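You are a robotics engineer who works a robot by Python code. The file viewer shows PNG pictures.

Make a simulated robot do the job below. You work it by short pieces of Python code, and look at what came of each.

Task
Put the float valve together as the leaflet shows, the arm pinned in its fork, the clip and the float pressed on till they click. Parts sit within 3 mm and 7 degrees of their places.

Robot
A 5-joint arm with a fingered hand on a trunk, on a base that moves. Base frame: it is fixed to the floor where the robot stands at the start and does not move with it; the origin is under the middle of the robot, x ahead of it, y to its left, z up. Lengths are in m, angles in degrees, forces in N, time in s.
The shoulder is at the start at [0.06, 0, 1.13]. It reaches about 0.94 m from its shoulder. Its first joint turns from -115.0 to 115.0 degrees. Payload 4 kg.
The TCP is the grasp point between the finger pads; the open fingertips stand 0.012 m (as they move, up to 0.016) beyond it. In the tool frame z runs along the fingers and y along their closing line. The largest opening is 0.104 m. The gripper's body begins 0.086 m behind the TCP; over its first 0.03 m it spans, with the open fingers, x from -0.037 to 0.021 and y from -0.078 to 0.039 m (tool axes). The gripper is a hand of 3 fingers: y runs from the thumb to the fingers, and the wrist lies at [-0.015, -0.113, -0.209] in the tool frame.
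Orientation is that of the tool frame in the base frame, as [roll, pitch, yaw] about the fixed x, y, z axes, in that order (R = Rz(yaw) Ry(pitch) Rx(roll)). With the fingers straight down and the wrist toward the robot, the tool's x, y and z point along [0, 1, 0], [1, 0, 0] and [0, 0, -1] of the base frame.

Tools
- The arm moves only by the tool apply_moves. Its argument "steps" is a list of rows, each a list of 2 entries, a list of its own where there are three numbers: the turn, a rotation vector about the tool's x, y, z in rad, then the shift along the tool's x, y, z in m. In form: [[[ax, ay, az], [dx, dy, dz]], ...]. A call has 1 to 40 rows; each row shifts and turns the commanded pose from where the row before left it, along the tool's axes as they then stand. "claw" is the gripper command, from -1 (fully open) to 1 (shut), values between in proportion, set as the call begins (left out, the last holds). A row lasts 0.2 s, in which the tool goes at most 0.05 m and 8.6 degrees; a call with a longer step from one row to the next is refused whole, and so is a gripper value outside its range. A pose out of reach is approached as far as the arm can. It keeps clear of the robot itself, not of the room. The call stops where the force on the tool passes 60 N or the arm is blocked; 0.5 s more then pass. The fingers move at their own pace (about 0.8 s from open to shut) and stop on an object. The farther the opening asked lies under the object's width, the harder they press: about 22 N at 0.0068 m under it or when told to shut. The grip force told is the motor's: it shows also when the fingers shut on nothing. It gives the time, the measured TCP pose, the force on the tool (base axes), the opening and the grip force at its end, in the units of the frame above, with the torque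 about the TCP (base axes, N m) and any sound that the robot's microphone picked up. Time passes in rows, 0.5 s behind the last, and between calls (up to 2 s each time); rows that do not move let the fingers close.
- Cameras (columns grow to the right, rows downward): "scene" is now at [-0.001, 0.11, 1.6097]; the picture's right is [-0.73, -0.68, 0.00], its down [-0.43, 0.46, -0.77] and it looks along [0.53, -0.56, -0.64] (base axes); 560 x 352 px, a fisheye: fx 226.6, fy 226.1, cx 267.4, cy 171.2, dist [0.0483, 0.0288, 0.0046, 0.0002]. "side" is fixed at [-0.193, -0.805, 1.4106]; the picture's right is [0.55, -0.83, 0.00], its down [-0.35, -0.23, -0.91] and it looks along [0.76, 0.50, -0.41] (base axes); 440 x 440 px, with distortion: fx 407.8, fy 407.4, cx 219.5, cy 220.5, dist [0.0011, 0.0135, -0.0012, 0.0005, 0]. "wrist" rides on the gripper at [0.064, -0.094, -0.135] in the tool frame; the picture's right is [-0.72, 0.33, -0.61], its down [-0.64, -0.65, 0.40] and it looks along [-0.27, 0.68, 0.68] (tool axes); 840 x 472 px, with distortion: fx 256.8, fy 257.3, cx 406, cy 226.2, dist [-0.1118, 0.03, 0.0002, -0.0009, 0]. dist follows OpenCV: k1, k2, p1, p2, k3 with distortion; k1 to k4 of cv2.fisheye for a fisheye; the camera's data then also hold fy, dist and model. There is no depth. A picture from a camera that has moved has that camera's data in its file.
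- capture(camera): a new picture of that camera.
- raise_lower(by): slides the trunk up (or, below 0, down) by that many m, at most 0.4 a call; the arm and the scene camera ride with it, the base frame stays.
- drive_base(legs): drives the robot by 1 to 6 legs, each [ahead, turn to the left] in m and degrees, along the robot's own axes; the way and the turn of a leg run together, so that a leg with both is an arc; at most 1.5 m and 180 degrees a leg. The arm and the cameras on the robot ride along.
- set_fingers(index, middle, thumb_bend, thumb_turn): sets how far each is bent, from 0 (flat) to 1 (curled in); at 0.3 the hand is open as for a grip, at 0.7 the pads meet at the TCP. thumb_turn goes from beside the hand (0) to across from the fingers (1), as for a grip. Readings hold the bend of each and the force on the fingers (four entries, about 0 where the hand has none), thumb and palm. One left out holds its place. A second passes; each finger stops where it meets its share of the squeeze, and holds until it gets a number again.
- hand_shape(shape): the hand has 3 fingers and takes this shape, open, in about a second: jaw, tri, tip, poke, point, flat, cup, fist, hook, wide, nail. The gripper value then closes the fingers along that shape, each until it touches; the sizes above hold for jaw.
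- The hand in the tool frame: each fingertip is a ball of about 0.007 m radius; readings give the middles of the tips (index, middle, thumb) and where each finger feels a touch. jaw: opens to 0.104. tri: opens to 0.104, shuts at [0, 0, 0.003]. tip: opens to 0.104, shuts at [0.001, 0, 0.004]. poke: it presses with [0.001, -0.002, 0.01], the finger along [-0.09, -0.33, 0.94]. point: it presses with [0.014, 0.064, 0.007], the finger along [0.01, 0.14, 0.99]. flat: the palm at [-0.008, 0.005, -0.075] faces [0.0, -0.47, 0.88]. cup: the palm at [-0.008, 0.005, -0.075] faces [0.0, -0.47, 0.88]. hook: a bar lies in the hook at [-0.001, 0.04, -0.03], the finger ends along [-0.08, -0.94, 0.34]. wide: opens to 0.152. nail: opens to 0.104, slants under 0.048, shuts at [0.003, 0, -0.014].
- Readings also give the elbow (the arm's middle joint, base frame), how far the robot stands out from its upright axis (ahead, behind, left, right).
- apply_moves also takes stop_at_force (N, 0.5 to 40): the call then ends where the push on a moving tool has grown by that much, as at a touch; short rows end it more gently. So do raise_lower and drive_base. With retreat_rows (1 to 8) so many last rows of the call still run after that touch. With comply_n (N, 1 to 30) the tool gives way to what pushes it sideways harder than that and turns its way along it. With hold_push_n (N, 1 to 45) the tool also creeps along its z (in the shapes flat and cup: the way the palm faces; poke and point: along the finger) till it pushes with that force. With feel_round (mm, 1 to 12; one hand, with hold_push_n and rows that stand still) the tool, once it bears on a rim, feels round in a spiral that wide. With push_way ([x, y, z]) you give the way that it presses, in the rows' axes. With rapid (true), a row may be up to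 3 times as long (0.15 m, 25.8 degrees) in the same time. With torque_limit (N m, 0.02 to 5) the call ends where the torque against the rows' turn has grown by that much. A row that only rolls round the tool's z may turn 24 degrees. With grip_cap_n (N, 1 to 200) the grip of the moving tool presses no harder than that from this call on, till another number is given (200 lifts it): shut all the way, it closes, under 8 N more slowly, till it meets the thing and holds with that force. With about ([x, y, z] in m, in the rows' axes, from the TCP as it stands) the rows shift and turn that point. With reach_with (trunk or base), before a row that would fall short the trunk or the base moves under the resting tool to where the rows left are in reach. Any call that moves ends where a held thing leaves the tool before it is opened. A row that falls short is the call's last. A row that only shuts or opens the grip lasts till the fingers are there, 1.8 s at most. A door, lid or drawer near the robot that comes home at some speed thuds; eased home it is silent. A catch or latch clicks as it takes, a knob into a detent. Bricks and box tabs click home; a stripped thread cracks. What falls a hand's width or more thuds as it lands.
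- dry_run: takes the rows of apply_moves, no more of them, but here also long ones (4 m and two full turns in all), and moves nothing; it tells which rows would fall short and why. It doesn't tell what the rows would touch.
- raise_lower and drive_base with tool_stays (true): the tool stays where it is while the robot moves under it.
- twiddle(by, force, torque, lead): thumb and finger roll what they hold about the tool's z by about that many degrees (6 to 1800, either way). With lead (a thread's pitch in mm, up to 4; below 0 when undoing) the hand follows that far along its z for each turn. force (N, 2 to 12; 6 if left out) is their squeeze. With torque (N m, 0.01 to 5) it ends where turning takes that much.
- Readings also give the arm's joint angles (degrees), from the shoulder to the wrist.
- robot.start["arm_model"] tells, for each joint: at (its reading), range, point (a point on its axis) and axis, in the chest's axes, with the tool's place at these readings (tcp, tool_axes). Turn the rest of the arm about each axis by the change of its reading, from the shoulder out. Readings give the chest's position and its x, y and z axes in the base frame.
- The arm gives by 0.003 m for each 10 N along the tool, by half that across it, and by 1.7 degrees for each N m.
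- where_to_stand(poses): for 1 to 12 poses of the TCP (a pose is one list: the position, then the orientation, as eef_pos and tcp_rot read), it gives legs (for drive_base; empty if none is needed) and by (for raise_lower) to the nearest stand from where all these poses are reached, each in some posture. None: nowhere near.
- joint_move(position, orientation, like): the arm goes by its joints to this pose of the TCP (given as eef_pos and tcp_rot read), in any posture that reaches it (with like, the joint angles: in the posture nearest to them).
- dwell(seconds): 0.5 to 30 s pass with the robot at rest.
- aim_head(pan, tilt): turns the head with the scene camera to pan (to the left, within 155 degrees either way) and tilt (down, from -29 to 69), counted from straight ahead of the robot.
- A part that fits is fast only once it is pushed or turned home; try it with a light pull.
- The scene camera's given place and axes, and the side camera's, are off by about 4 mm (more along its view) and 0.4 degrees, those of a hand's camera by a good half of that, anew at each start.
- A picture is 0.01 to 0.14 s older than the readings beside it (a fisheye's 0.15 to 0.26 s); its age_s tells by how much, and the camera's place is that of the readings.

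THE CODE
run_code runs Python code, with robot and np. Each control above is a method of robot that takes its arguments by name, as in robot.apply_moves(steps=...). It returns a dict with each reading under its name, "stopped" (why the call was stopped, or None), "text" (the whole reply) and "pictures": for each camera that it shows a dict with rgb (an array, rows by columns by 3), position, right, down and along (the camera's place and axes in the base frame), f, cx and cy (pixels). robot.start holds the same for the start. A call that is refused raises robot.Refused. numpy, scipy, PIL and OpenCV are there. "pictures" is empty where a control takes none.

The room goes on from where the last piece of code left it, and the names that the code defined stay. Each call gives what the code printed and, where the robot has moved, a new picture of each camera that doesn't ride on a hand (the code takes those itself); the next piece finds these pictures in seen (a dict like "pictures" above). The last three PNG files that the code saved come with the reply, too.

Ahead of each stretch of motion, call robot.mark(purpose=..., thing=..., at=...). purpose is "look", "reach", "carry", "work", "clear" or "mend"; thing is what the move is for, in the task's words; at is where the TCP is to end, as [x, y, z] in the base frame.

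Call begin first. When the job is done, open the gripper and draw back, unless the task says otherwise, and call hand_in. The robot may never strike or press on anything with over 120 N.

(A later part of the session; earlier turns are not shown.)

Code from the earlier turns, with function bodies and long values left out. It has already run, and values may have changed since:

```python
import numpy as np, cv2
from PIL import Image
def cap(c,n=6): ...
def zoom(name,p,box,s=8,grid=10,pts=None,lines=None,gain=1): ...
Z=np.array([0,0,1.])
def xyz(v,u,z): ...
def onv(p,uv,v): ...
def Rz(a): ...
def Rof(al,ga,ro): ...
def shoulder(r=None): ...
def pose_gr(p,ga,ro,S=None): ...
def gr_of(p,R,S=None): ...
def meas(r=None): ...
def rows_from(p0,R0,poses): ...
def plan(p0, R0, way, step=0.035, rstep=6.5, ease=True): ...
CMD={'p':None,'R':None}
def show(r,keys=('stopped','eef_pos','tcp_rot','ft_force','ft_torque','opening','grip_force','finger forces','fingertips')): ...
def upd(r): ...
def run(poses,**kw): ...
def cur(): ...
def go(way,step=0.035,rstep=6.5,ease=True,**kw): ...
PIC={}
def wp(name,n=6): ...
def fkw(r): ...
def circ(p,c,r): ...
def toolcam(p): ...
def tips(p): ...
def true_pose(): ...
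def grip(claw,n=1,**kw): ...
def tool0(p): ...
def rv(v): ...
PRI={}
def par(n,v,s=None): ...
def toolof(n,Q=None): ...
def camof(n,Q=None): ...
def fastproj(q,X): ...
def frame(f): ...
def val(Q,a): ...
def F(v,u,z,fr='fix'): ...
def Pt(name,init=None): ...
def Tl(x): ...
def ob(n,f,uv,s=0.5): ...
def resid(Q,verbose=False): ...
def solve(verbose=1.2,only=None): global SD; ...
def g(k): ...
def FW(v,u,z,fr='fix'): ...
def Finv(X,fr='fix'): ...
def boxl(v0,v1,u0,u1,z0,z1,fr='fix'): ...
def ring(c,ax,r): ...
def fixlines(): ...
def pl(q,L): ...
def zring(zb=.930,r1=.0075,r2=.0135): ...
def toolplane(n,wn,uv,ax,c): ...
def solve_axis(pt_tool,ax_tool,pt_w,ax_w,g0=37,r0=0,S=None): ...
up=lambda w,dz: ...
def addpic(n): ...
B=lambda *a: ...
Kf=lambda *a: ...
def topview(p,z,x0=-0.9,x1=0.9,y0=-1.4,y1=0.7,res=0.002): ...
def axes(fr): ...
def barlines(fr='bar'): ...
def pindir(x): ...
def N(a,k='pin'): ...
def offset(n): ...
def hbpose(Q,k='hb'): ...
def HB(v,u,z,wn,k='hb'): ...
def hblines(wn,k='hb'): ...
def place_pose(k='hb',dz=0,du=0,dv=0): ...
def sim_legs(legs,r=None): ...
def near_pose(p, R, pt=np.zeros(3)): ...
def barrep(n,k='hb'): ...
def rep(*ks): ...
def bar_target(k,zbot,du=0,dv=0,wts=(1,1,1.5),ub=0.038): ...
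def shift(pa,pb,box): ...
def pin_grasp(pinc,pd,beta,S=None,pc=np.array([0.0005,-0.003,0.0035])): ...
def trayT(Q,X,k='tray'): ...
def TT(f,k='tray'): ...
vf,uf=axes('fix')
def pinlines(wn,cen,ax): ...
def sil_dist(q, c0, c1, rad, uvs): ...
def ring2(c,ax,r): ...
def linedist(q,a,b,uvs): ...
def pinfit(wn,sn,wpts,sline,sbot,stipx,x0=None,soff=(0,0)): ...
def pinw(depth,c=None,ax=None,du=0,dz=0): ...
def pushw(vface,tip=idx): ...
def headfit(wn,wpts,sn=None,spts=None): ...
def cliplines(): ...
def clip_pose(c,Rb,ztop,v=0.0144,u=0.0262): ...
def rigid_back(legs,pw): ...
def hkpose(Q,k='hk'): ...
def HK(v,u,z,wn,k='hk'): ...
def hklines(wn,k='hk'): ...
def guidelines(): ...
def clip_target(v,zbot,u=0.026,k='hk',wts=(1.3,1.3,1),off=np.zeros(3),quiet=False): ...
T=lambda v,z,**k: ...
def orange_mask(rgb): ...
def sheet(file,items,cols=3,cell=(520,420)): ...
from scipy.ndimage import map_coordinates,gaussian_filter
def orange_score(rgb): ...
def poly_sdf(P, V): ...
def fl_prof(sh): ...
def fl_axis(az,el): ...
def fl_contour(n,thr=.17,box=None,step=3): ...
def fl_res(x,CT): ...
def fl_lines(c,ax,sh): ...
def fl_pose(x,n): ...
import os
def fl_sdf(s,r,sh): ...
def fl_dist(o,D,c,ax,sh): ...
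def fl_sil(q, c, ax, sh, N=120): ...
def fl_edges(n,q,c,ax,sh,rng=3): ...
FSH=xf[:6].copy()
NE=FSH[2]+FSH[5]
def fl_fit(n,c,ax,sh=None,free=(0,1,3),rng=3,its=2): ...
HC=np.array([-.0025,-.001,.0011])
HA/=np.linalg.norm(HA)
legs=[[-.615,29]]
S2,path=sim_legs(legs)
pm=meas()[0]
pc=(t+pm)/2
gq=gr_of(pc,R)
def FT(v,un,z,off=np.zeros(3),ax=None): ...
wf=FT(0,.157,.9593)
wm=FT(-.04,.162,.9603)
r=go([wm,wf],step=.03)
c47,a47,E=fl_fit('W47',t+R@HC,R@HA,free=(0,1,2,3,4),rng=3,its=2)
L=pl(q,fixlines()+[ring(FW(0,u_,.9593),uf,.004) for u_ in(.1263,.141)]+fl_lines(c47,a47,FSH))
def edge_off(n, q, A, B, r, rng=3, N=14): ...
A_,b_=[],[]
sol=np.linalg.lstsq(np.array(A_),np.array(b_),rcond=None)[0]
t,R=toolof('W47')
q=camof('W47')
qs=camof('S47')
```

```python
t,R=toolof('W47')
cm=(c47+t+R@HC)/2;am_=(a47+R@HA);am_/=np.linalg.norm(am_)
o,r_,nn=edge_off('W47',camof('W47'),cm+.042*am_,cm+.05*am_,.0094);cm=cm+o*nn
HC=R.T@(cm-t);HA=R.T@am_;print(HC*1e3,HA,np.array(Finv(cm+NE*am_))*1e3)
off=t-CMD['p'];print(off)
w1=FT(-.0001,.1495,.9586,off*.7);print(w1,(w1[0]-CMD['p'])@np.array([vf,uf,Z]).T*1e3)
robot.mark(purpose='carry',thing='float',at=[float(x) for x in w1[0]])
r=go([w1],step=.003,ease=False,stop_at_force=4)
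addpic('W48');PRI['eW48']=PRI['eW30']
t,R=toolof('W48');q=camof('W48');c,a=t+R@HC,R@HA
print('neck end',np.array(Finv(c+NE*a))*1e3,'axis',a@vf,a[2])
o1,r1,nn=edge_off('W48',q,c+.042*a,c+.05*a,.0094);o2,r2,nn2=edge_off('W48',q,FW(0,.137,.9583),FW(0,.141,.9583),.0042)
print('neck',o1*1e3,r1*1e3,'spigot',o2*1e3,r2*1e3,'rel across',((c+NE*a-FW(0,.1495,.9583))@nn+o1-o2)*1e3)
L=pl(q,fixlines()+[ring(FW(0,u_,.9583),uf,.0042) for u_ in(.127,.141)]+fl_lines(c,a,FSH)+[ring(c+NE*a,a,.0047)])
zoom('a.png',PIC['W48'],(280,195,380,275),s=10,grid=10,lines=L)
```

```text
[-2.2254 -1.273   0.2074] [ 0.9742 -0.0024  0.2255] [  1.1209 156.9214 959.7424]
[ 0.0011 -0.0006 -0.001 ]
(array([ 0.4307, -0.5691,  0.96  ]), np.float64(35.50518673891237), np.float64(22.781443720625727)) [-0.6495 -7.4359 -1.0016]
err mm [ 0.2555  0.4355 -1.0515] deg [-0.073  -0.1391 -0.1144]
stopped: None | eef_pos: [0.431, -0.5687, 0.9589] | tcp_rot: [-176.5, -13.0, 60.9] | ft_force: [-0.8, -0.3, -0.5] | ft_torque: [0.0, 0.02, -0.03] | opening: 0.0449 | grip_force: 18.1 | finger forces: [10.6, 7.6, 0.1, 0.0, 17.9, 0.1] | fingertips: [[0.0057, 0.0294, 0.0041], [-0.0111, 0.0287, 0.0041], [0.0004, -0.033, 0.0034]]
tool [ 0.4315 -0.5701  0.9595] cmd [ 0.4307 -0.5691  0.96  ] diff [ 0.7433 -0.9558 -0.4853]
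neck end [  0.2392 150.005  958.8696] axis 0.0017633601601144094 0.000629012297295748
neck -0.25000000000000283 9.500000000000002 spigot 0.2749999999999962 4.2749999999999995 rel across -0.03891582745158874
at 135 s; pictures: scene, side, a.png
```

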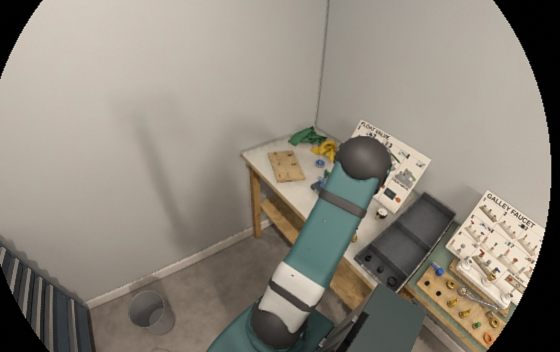

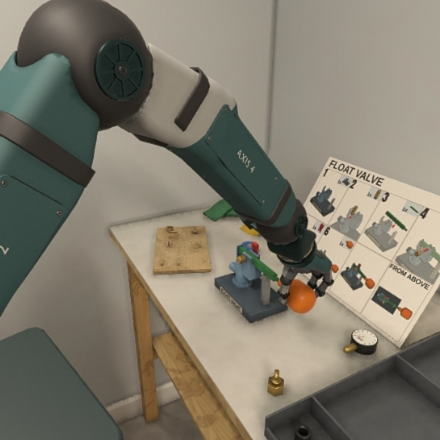

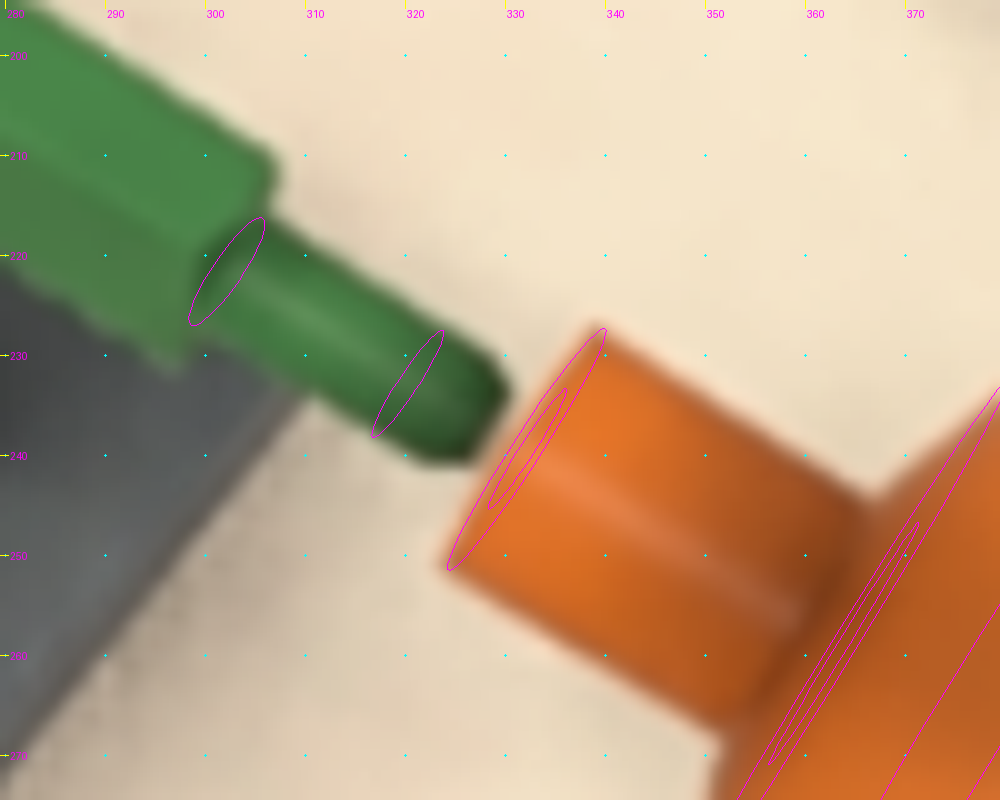

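```python
off0=off*.7
way=[FT(-.0001,u_,.9586,off0) for u_ in(.145,.140,.135)]
robot.mark(purpose='carry',thing='float',at=[float(x) for x in way[-1][0]])
r=go(way,step=.0025,ease=False,stop_at_force=5)
print([l for l in r['text'].split('\n') if l.startswith(('touch','heard'))], np.array(r['ft_force'])@np.array([vf,uf,Z]).T)
def look_float(n):
    addpic(n);PRI['e'+n]=PRI['eW30']
    t,R=toolof(n);q=camof(n);c,a=t+R@HC,R@HA
    print('neck end',np.array(Finv(c+NE*a))*1e3,'axis',a@vf,a[2])
    L=pl(q,fixlines()+[ring(FW(0,u_,.9583),uf,.0042) for u_ in(.127,)]+fl_lines(c,a,FSH))
    zoom('a.png',PIC[n],(250,170,400,300),s=7,grid=10,lines=L)
look_float('W49')
```

```text
err mm [-4.3882 -9.4478  0.1083] deg [-0.7058 -1.1666 -0.0989]
stopped: stopped in row 5: the force on the tool changed by as much as was asked; the commanded pose now lies on the row's line, as far along as the tool got | eef_pos: [0.4332, -0.5658, 0.96] | tcp_rot: [-175.1, -12.9, 60.6] | ft_force: [-1.4, -3.3, -0.4] | ft_torque: [-0.02, -0.01, -0.01] | opening: 0.0445 | grip_force: 18.3 | finger forces: [10.5, 7.6, 0.0, 0.1, 17.8, 0.0] | fingertips: [[0.0057, 0.0294, 0.0041], [-0.0109, 0.0298, 0.0041], [-0.0021, -0.0329, 0.0034]]
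['touch: [[0.0066, 0.0253, 0.0035], [-0.0109, 0.0252, 0.0037], [-0.0016, -0.0277, 0.0015]]'] [ 0.3167  3.5707 -0.4   ]
tool [ 0.4327 -0.5653  0.9597] cmd None diff None
neck end [ -0.936  145.1689 959.0343] axis 0.002015929513090755 -0.0012718197573622426
at 136 s; pictures: scene, side, a.png
```

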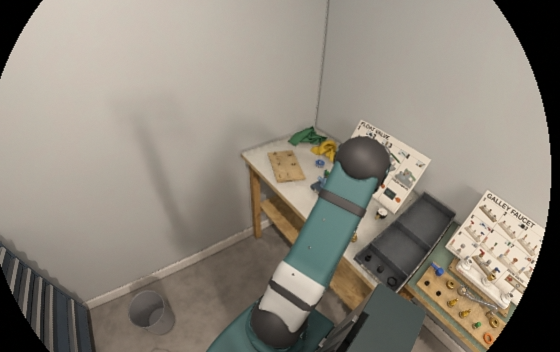

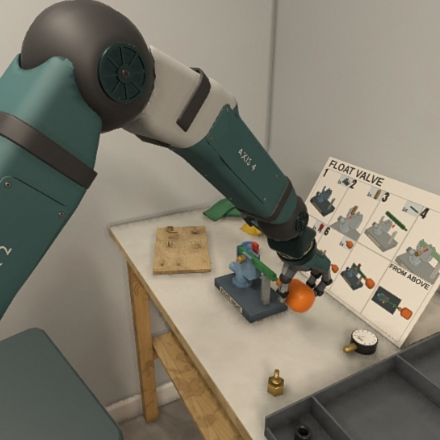

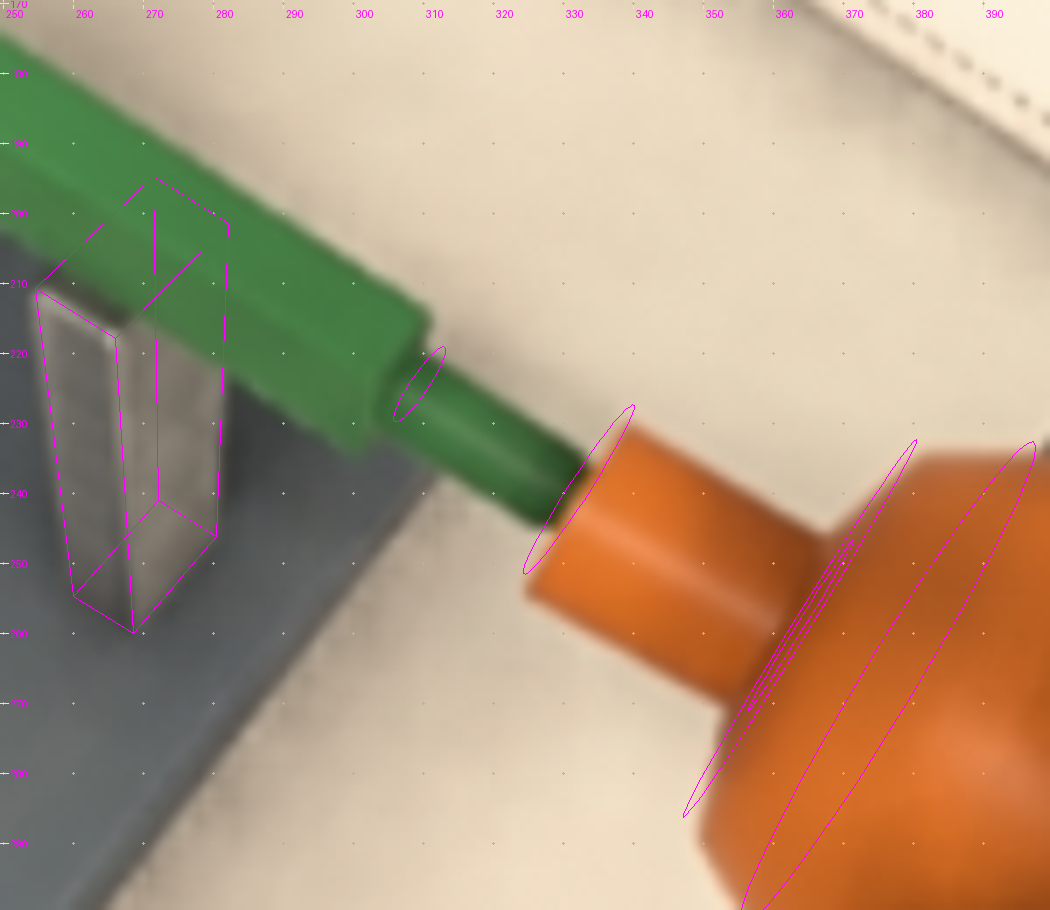

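```python
PIC['S49']=cap('side',8)
t,R=toolof('W49');q=camof('W49')
c49,a49,E=fl_fit('W49',t+R@HC,R@HA,free=(0,1,2,3,4),rng=4,its=3)
print('float in tool',R.T@(c49-t)*1000,R.T@a49,'neck end',np.array(Finv(c49+NE*a49))*1000,'axis',np.degrees([a49@vf,a49[2]]))
for n in('W47','W48'):
    t_,R_=toolof(n);c_,a_,_=fl_fit(n,t_+R_@HC,R_@HA,free=(0,1,2,3,4),rng=3,its=2);print('  in tool',R_.T@(c_-t_)*1000,R_.T@a_,'neck end',np.array(Finv(c_+NE*a_))*1000,'axis',np.degrees([a_@vf,a_[2]]))
o1,r1,nn=edge_off('W49',q,c49+.042*a49,c49+.05*a49,.0094);o2,r2,nn2=edge_off('W49',q,FW(0,.133,.9583),FW(0,.141,.9583),.0042)
print('neck',o1*1e3,r1*1e3,'spigot',o2*1e3,r2*1e3,'rel across',((c49+NE*a49-FW(0,.146,.9583))@nn+o1-o2)*1e3,nn@vf,nn[2])
zoom('a.png',PIC['W49'],(300,210,360,270),s=16,grid=10,gain=1.4)
sheet('b.png',[('W8',(400,405,440,455),None),('W9',(430,412,475,467),None),('W48',(305,215,350,260),None)],cols=3,cell=(520,620));os.remove('_t.png')
zoom('c.png',PIC['S49'],(255,255,335,330),s=11,lines=pl(camof('S49'),fixlines()+[ring(FW(0,u_,.9583),uf,.004) for u_ in(.127,.141)]+fl_lines(c49,a49,FSH)))
```

```text
W49 n 88 med 0.32 [ 0.4299 -0.5676  0.9584] [64.9476  3.0725]
float in tool [-3.6405 -1.2471  0.6437] [ 0.9825 -0.0612  0.1759] neck end [ -3.8004 146.5958 961.1406] axis [-2.9997  3.071 ]
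W47 n 92 med 0.25 [ 0.4264 -0.5775  0.9596] [62.26    1.9146]
  in tool [-2.0481 -1.7686 -0.1196] [ 0.9791 -0.0115  0.2032] neck end [  0.1659 156.8499 961.2911] axis [-0.3175  1.9143]
W48 n 85 med 0.23 [ 0.4293 -0.5711  0.9581] [62.5651  1.7855]
  in tool [-2.219  -1.3013  0.9536] [ 0.9804 -0.0168  0.1964] neck end [ -0.4862 149.8581 959.7317] axis [-0.6225  1.7852]
neck -0.025000000000003318 9.375000000000002 spigot -1.5000000000000009 4.3 rel across -0.625449625279459 0.8898408158377379 0.4557296142687834
at 136 s; pictures: a.png, b.png, c.png
```

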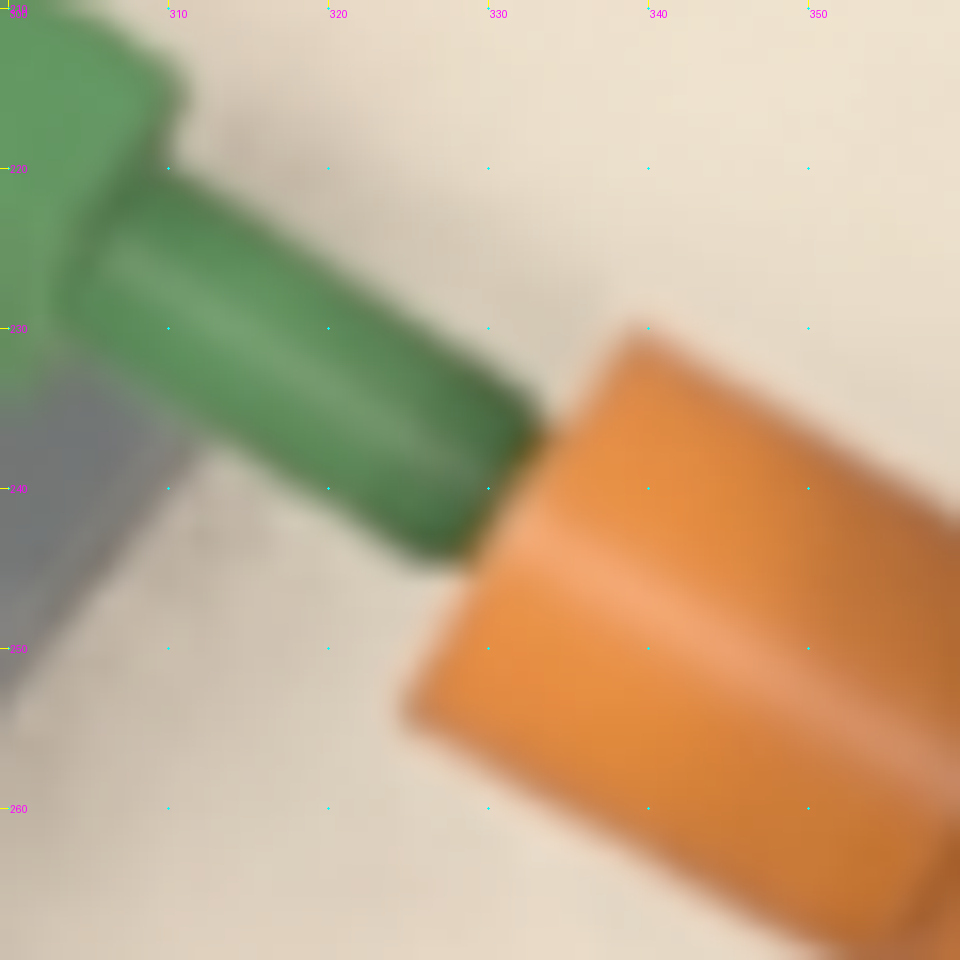

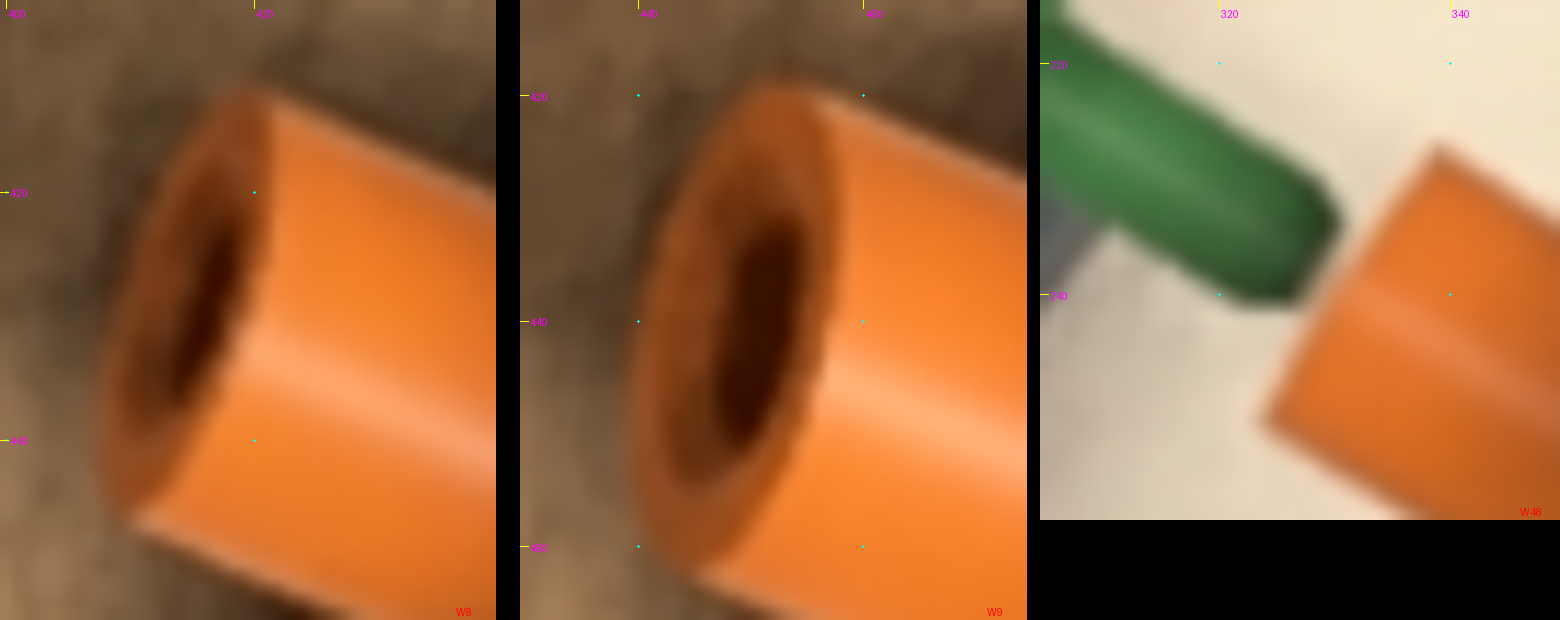

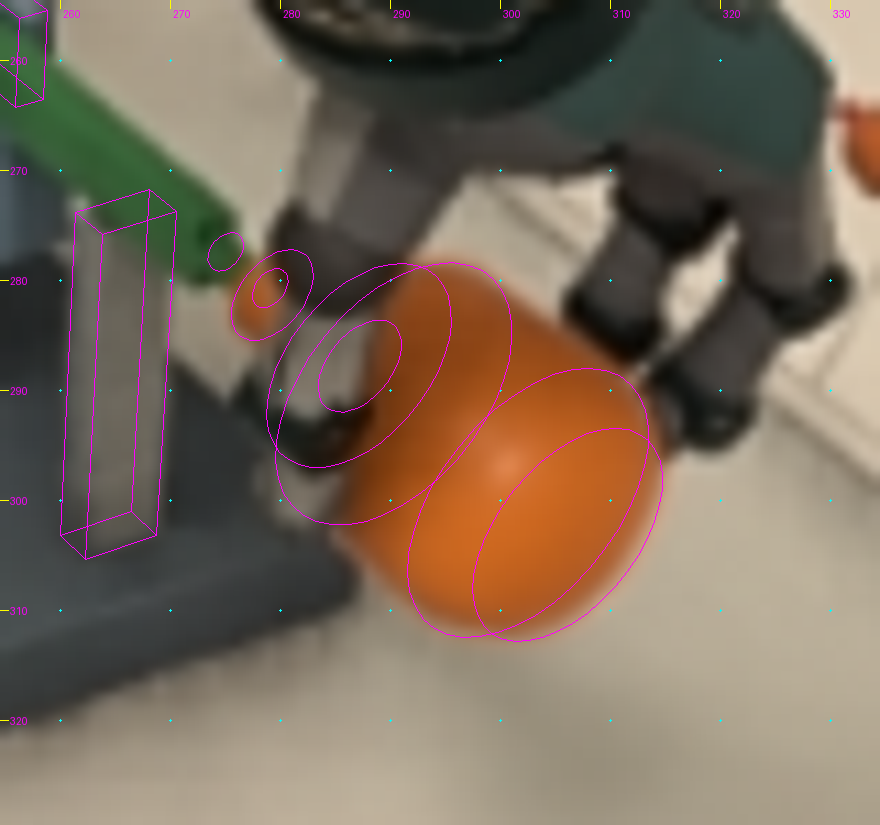

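```python
qs=camof('S49');t,R=toolof('W49');q=camof('W49')
ne=c49+NE*a49;dv=ne-q['position'];dv/=np.linalg.norm(dv);print('view dir v,u,z',dv@vf,dv@uf,dv[2])
box=(266,268,292,294);W=Image.new('RGB',(1560,1040))
ims=[('S40',pl(qs,[ring(FW(0,u_,.9583),uf,r_) for u_,r_ in((.127,.0042),(.1446,.0042),(.1473,.0027))])),('S49',None),('S47',None)]
for k in(0,.0034,.0068): ims.append(('S49',pl(qs,[ring(ne+k*dv,a49,.00945)])))
for i,(n,L) in enumerate(ims):
    zoom('_t.png',PIC[n],box,s=20,grid=5,lines=L,gain=1.5);W.paste(Image.open('_t.png'),((i%3)*520,(i//3)*520))
W.save('a.png');os.remove('_t.png')
```

```text
view dir v,u,z 0.45201979928704855 -0.09309451074438325 -0.8871366935944879
at 136 s; pictures: a.png
```

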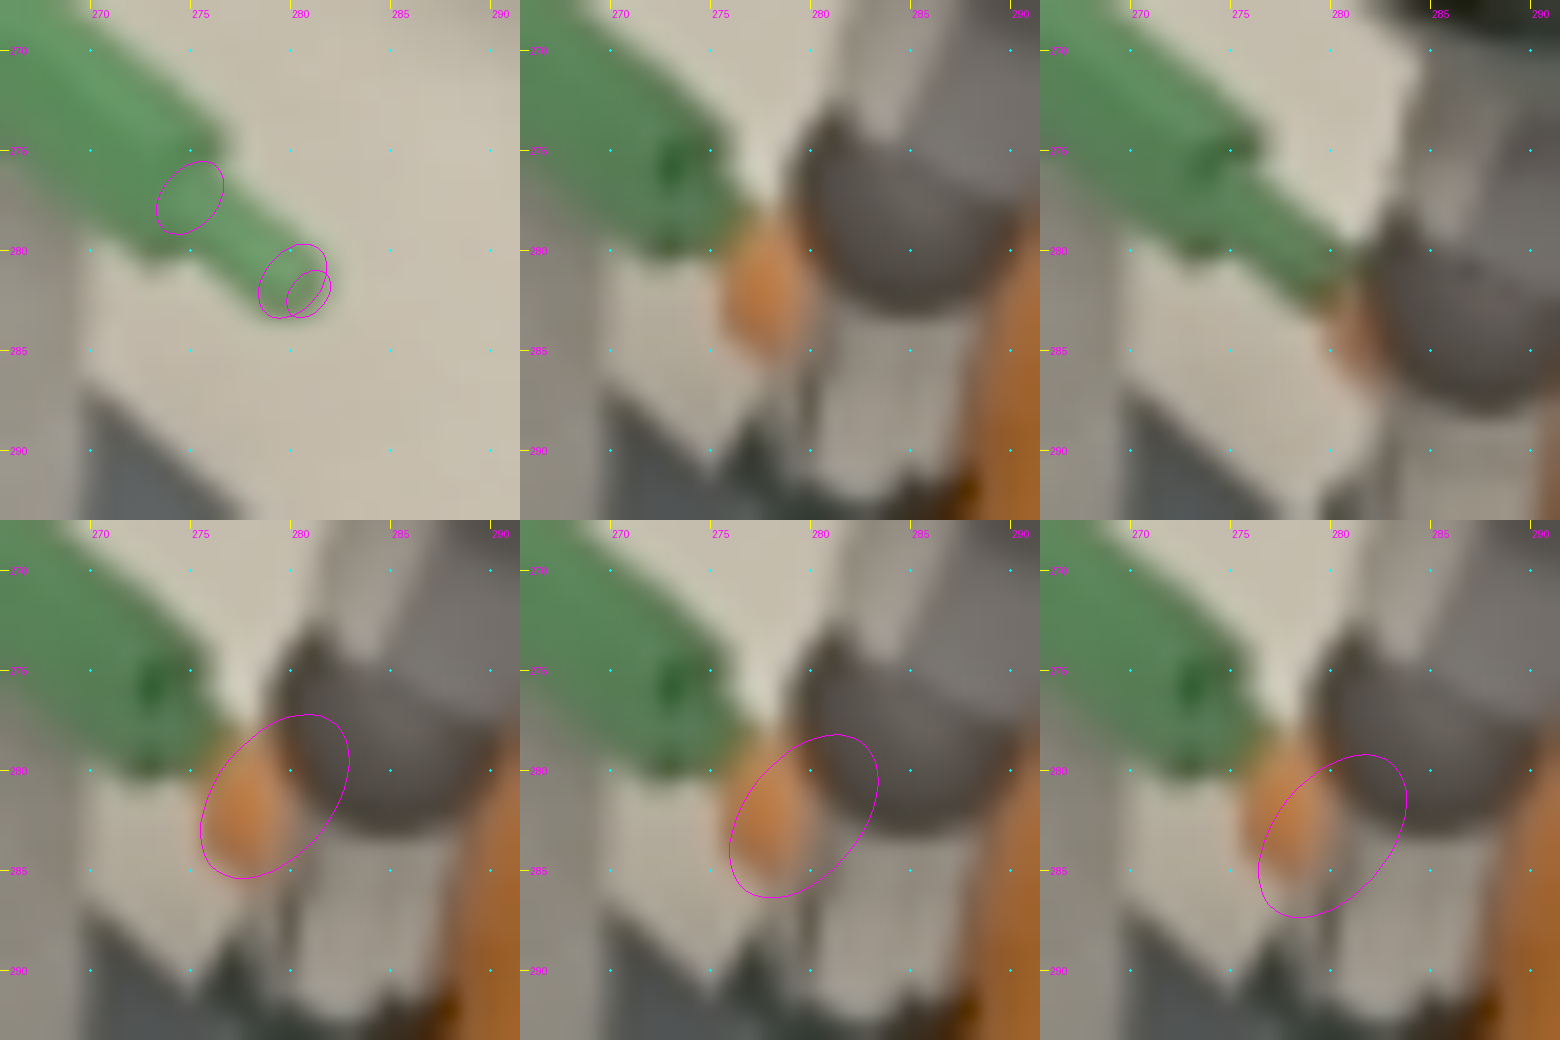

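```python
t,R=toolof('W49');HC=R.T@(c49-t);HA=R.T@a49
HA=HA*.85+.15*np.array([.9804,-.0168,.1964]);HA/=np.linalg.norm(HA);HC=R.T@(c49+NE*a49-t)-NE*HA
# commanded pose: on the row's line, as far as the tool got
cand=[FT0 for FT0 in way]
pm=(meas()[0]+t)/2
us=np.array([Finv(w[0])[1] for w in [w1]+way]);uu=Finv(pm)[1]
X=np.array([np.r_[w[0],w[1],w[2]] for w in [w1]+way]);x=np.array([np.interp(-uu,-us,X[:,i]) for i in range(5)])
print('cmd est',x,'measured',pm,gr_of(pm,R))
CMD['p'],CMD['R']=x[:3],pose_gr(x[:3],x[3],x[4])
wb=(x[:3]+.002*uf,x[3],x[4]);w2=FT(0,.1497,.9585,np.array([0,0,-.0005]));print(w2,gr_of(w2[0],pose_gr(*w2)))
poses,rows=plan(*cur(),[wb,w2],.003,4,False)
print([np.round(np.array(Finv(p_+R_@(HC+NE*HA)))*1e3,1).tolist() for p_,R_ in poses])
print(robot.dry_run(steps=rows)['text'][:200])
```

```text
cmd est [ 0.4327 -0.5654  0.9599 34.7643 23.2023] measured [ 0.433  -0.5655  0.9598] (np.float64(-9.863945249231733), np.float64(34.31375234938681), np.float64(23.287910954477375), np.float64(0.028264708806768703), np.float64(0.5099157869377523), np.float64(0.03880861188136353))
(array([ 0.4327, -0.569 ,  0.9595]), np.float64(21.12225714521134), np.float64(25.428104155538158)) (np.float64(-10.257687512824113), np.float64(21.122257145211336), np.float64(25.428104155538158), np.float64(3.691301531124693e-15), np.float64(0.5597835545763987), np.float64(0.05788933681127828))
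[[-3.6, 148.9, 961.4], [-3.0, 149.4, 961.2], [-2.2, 149.8, 960.8], [-1.2, 149.9, 960.1], [-0.0, 149.7, 959.0]]
every row is in reach
fingertips at the last pose, as now bent (base frame): [[0.459, -0.577, 0.947], [0.451, -0.591, 0.944], [0.405, -0.553, 0.966]]
at 136 s; pictures: scene, side
```

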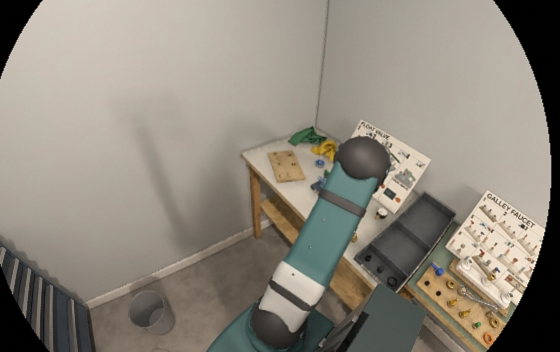

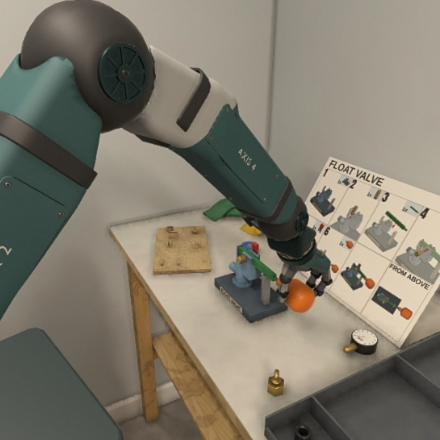

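```python
robot.mark(purpose='mend',thing='float',at=[float(x) for x in w2[0]])
r=go([wb,w2],step=.003,rstep=2.8,ease=False,stop_at_force=8)
print([l for l in r['text'].split('\n') if l.startswith(('touch','heard'))], np.array(r['ft_force'])@np.array([vf,uf,Z]).T)
def look2(n,sn=None):
    addpic(n);PRI['e'+n]=PRI['eW30'];t,R=toolof(n);q=camof(n)
    c,a,E=fl_fit(n,t+R@HC,R@HA,free=(0,1,2,3,4),rng=4,its=3);ne=c+NE*a
    print('in tool',R.T@(c-t)*1000,R.T@a,'neck end',np.array(Finv(ne))*1000,'axis',np.degrees([a@vf,a[2]]),'| model',np.array(Finv(t+R@(HC+NE*HA)))*1e3)
    un=Finv(ne)[1]
    if un>.136:
        o1,r1,nn=edge_off(n,q,c+.042*a,c+.05*a,.0094);o2,r2,nn2=edge_off(n,q,FW(0,min(.137,un-.006),.9583),FW(0,min(.142,un-.002),.9583),.0042)
        print('neck',o1*1e3,r1*1e3,'spigot',o2*1e3,r2*1e3,'rel across',((ne-FW(0,un,.9583))@nn+o1-o2)*1e3,nn@vf,nn[2])
    L=pl(q,fixlines()+[ring(FW(0,u_,.9583),uf,.0042) for u_ in(.127,)]+fl_lines(c,a,FSH))
    zoom('a.png',PIC[n],(250,170,400,300),s=7,grid=10,lines=L)
    if sn:
        PIC[sn]=cap('side',8);qs=camof(sn)
        zoom('b.png',PIC[sn],(258,262,322,322),s=15,grid=5,gain=1.4,lines=pl(qs,fl_lines(c,a,FSH)[:2]+[ring(ne,a,.00945)]))
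        print('fixture shift',shift(PIC['S20'],PIC[sn],(212,272,262,325)))
    return c,a
c50,a50=look2('W50','S50')
```

```text
err mm [ 1.3655  0.3611 -0.8364] deg [ 0.2456  1.0723 -0.0686]
stopped: None | eef_pos: [0.4341, -0.5686, 0.9587] | tcp_rot: [-161.2, -8.5, 55.6] | ft_force: [-0.1, 0.3, -0.4] | ft_torque: [-0.01, 0.02, 0.01] | opening: 0.0446 | grip_force: 18.7 | finger forces: [11.7, 7.2, 0.1, 0.0, 18.5, 0.0] | fingertips: [[0.0051, 0.0285, 0.0039], [-0.0118, 0.0282, 0.0029], [0.0009, -0.0327, 0.0033]]
['touch: [[0.0054, 0.0251, 0.0024], [-0.0109, 0.0241, 0.0024], [0.0006, -0.0273, 0.0017]]'] [-0.2294 -0.2177 -0.4   ]
tool [ 0.4341 -0.568   0.9593] cmd [ 0.4327 -0.569   0.9595] diff [ 1.3851  0.9671 -0.2585]
W50 n 86 med 0.22 [ 0.432  -0.5688  0.9587] [60.2122 -2.4287]
in tool [-1.9383 -1.1434  0.7228] [ 0.9787 -0.0146  0.2047] neck end [  2.8573 146.5854 956.4792] axis [ 1.7282 -2.428 ] | model [  0.786  148.197  958.5337]
neck -0.025000000000003318 9.375000000000002 spigot -0.3250000000000028 4.324999999999999 rel across 2.6472771599915883 0.9716476066358803 0.23564072766192484
fixture shift (array([0.088 , 0.1125]), 0.997)
at 138 s; pictures: scene, side, a.png, b.png
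```

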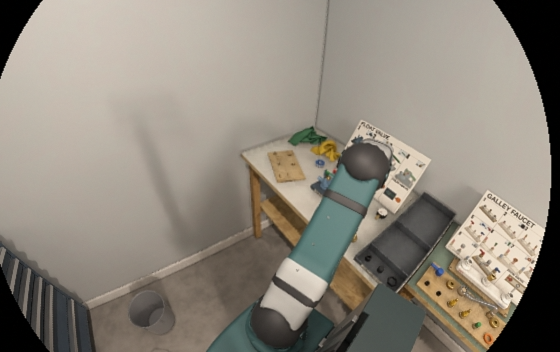

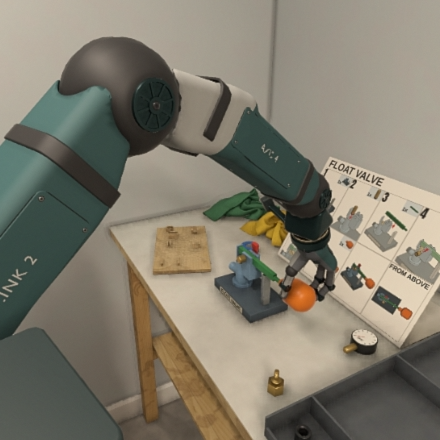

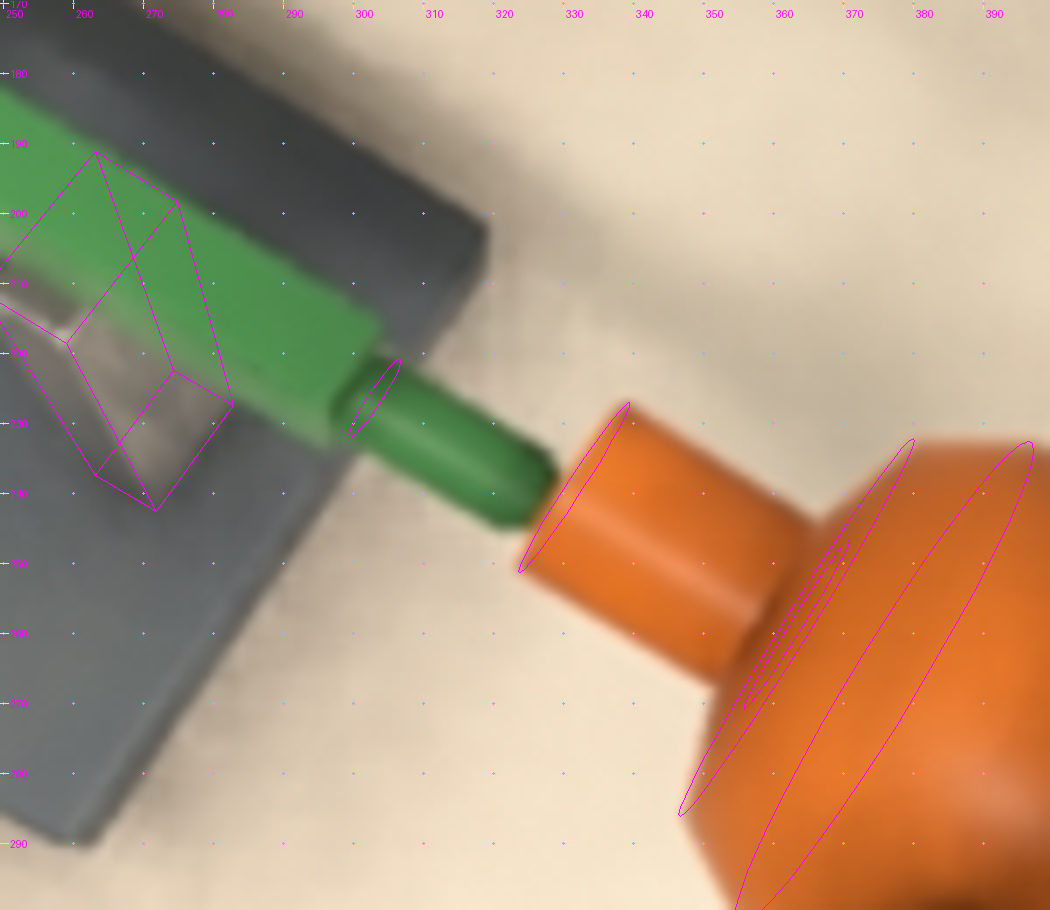

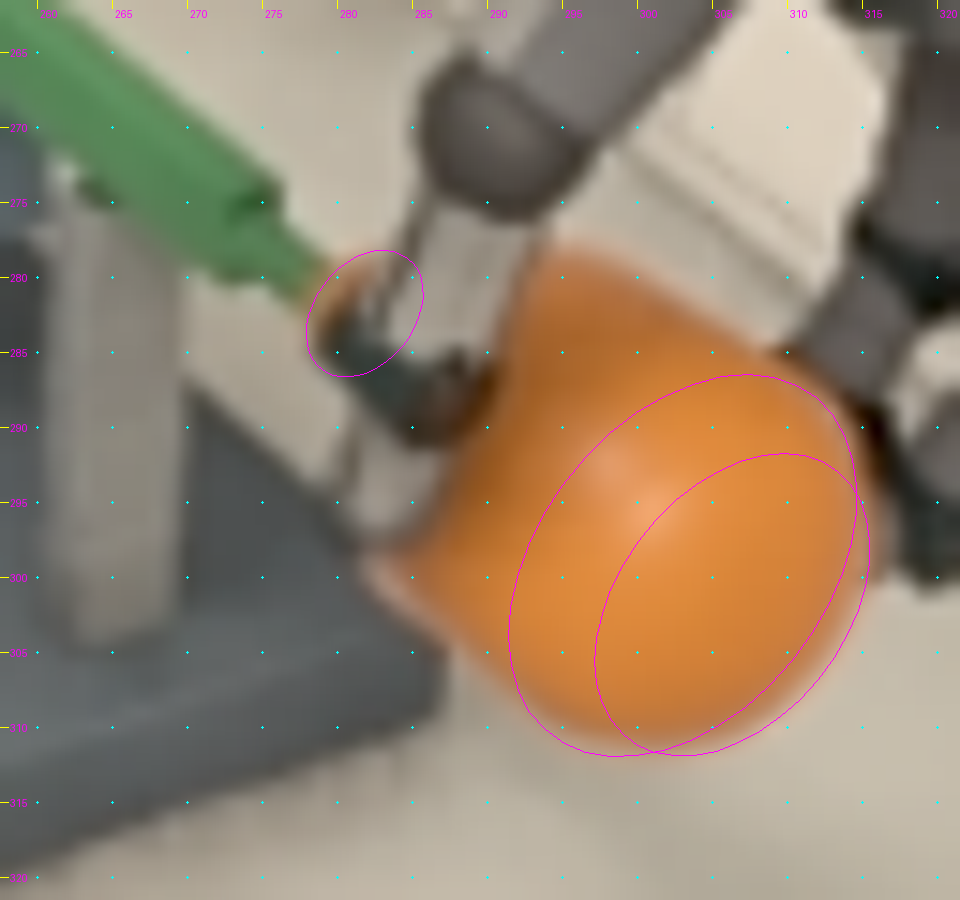

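```python
t,R=toolof('W50');ne50=c50+NE*a50;dv=ne50-camof('W50')['position'];dv/=np.linalg.norm(dv);ne50=ne50-.0006*dv
NT=R.T@(ne50-t);HC=NT-NE*HA
offn=ne50-(CMD['p']+CMD['R']@NT);print(offn@np.array([vf,uf,Z]).T*1e3,np.array(Finv(ne50))*1e3)
w3=FT(-.0002,.1468,.9585,offn);print(w3,(w3[0]-CMD['p'])@np.array([vf,uf,Z]).T*1e3)
robot.mark(purpose='mend',thing='float',at=[float(x) for x in w3[0]])
r=go([w3],step=.0018,rstep=2.8,ease=False,stop_at_force=8)
print([l for l in r['text'].split('\n') if l.startswith(('touch','heard'))], np.array(r['ft_force'])@np.array([vf,uf,Z]).T)
c51,a51=look2('W51','S51')
```

```text
[ 0.7604 -1.4945 -0.5099] [  2.7156 146.6044 957.0619]
(array([ 0.4301, -0.5678,  0.961 ]), np.float64(21.082510182684764), np.float64(25.46358412688285)) [-2.9142  0.1956  1.438 ]
err mm [ 1.2293  0.263  -0.5744] deg [0.1964 0.8159 0.002 ]
stopped: None | eef_pos: [0.4313, -0.5675, 0.9604] | tcp_rot: [-161.4, -8.6, 55.7] | ft_force: [0.1, 0.6, 0.0] | ft_torque: [0.02, -0.01, -0.04] | opening: 0.0443 | grip_force: 16.9 | finger forces: [10.6, 7.6, 0.0, 0.0, 17.9, 0.1] | fingertips: [[0.006, 0.0284, 0.0039], [-0.0101, 0.0296, 0.0024], [-0.0002, -0.0333, 0.0029]]
['touch: [[0.0058, 0.0249, 0.0033], [-0.0104, 0.0253, 0.0029], [-0.0004, -0.028, 0.0023]]'] [-0.194  -0.5765  0.    ]
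tool [ 0.4314 -0.5674  0.961 ] cmd [ 0.4301 -0.5678  0.961 ] diff [ 1.3211  0.3881 -0.0196]
W51 n 88 med 0.26 [ 0.4288 -0.5685  0.9607] [61.0832 -1.9312]
in tool [-2.4462 -1.4775  0.3652] [ 0.9789 -0.0307  0.202 ] neck end [ -0.8887 147.8312 958.9656] axis [ 0.8585 -1.9309] | model [ -0.0182 147.3391 958.7861]
neck -3.469446951953614e-15 9.350000000000001 spigot 0.3499999999999957 4.3 rel across -1.0580323512517364 0.9721469183465841 0.2342771801525798
fixture shift (array([0.0718, 0.0977]), 0.997)
at 139 s; pictures: scene, side, a.png, b.png
```

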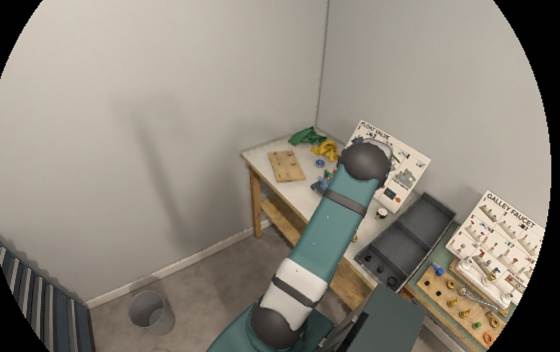

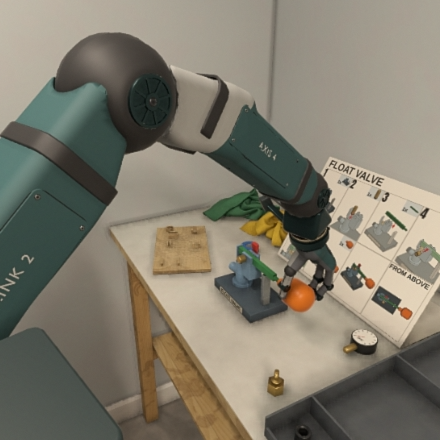

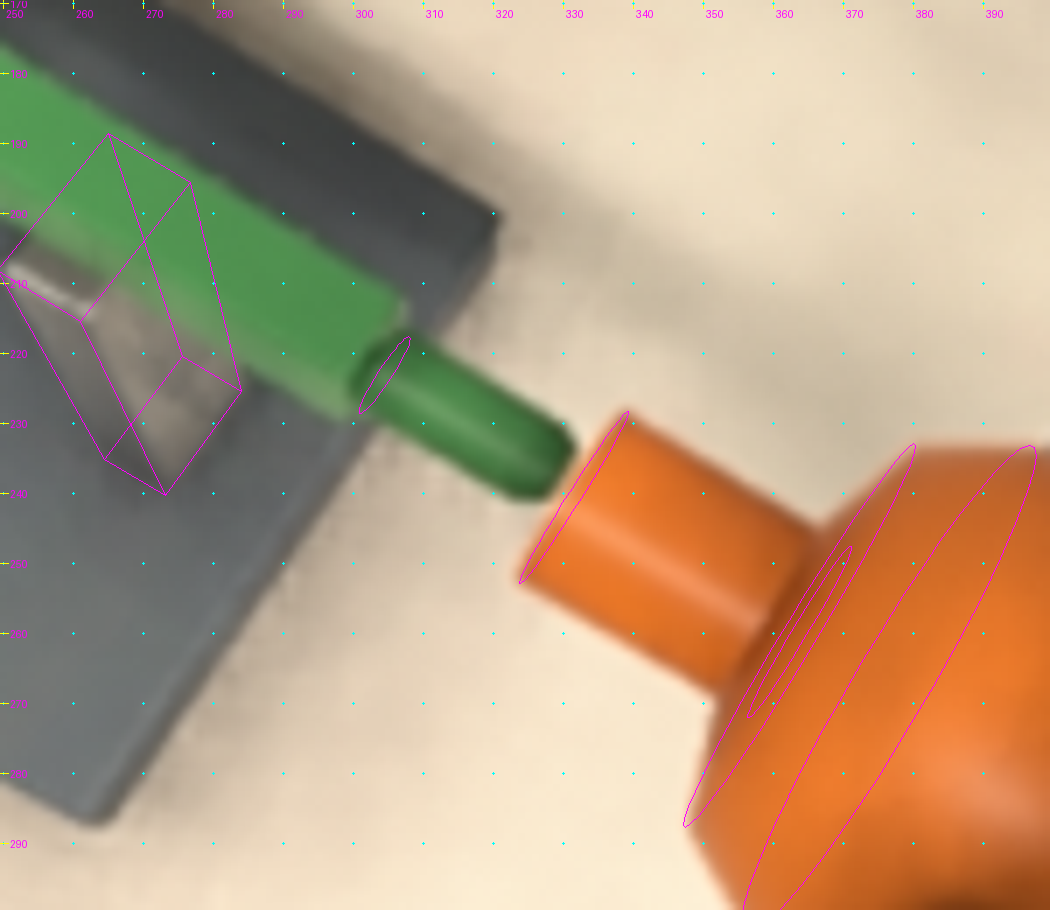

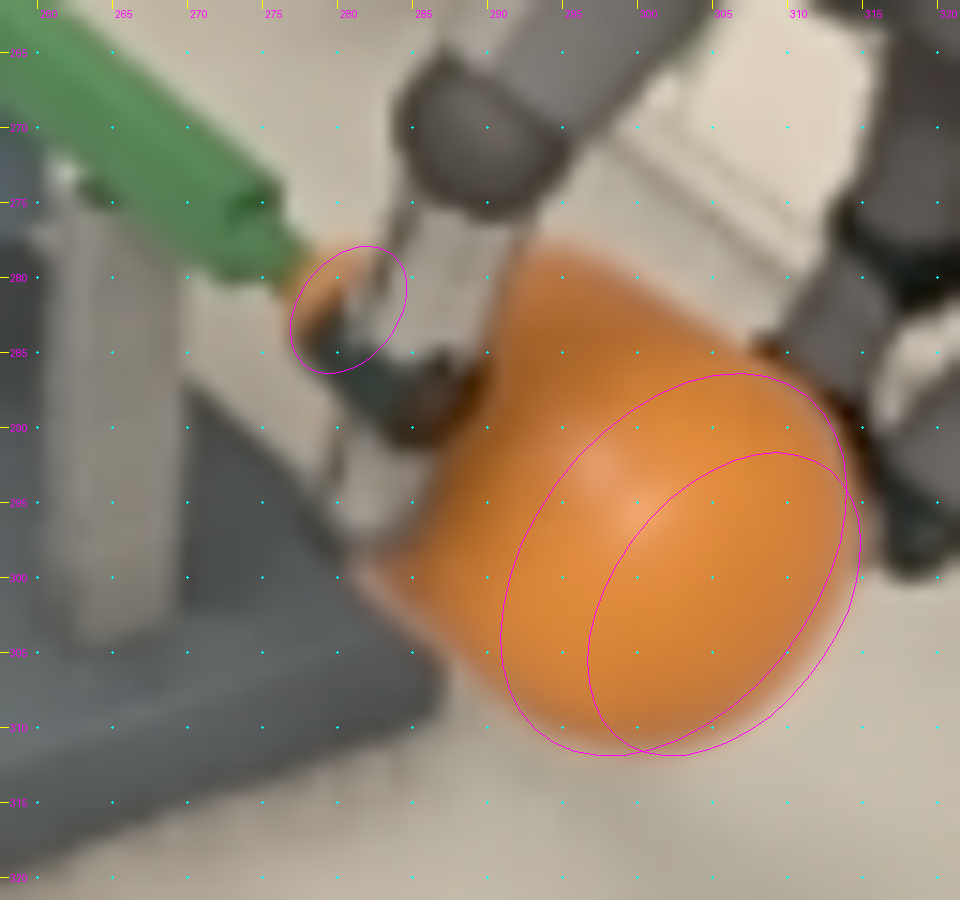

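```python
VV,ZZ=.0012,.9571
way=[FT(VV,u_,ZZ,offn) for u_ in(.1462,.143,.139,.135)]
robot.mark(purpose='carry',thing='float',at=[float(x) for x in way[-1][0]])
poses,rows=plan(*cur(),way[:1],.0015,2.8,False)
p2,rows=plan(*poses[-1],way[1:],.002,2.8,False)
LASTP=[cur()]+poses+p2
r=run(poses+p2,stop_at_force=6)
print([l for l in r['text'].split('\n') if l.startswith(('touch','heard'))], np.array(r['ft_force'])@np.array([vf,uf,Z]).T)
c52,a52=look2('W52','S52')
```

```text
err mm [ 1.4089  0.8268 -0.4723] deg [ 0.3012  0.9216 -0.0004]
stopped: None | eef_pos: [0.4383, -0.5572, 0.9591] | tcp_rot: [-160.1, -8.5, 55.5] | ft_force: [-1.3, -0.7, -0.5] | ft_torque: [0.03, 0.0, 0.02] | opening: 0.0446 | grip_force: 18.4 | finger forces: [11.1, 7.3, 0.0, 0.0, 18.1, 0.1] | fingertips: [[0.006, 0.0284, 0.0039], [-0.0099, 0.0294, 0.0029], [-0.0002, -0.0333, 0.0029]]
['touch: [[0.0069, 0.0247, 0.0033], [-0.0107, 0.0256, 0.0022], [0.0007, -0.0283, 0.0015]]'] [-0.818   1.2292 -0.5   ]
tool [ 0.4378 -0.5571  0.9596] cmd [ 0.4369 -0.558   0.9596] diff [0.9482 0.9556 0.0764]
W52 n 85 med 0.22 [ 0.4356 -0.5578  0.9597] [60.8373 -2.9554]
in tool [-1.8657 -1.4763  0.2334] [ 0.976  -0.0201  0.217 ] neck end [  0.2793 135.2015 956.9773] axis [ 1.1034 -2.9541] | model [  0.7843 135.2128 957.5031]
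fixture shift (array([0.0727, 0.0852]), 0.997)
at 141 s; pictures: scene, side, a.png, b.png
```

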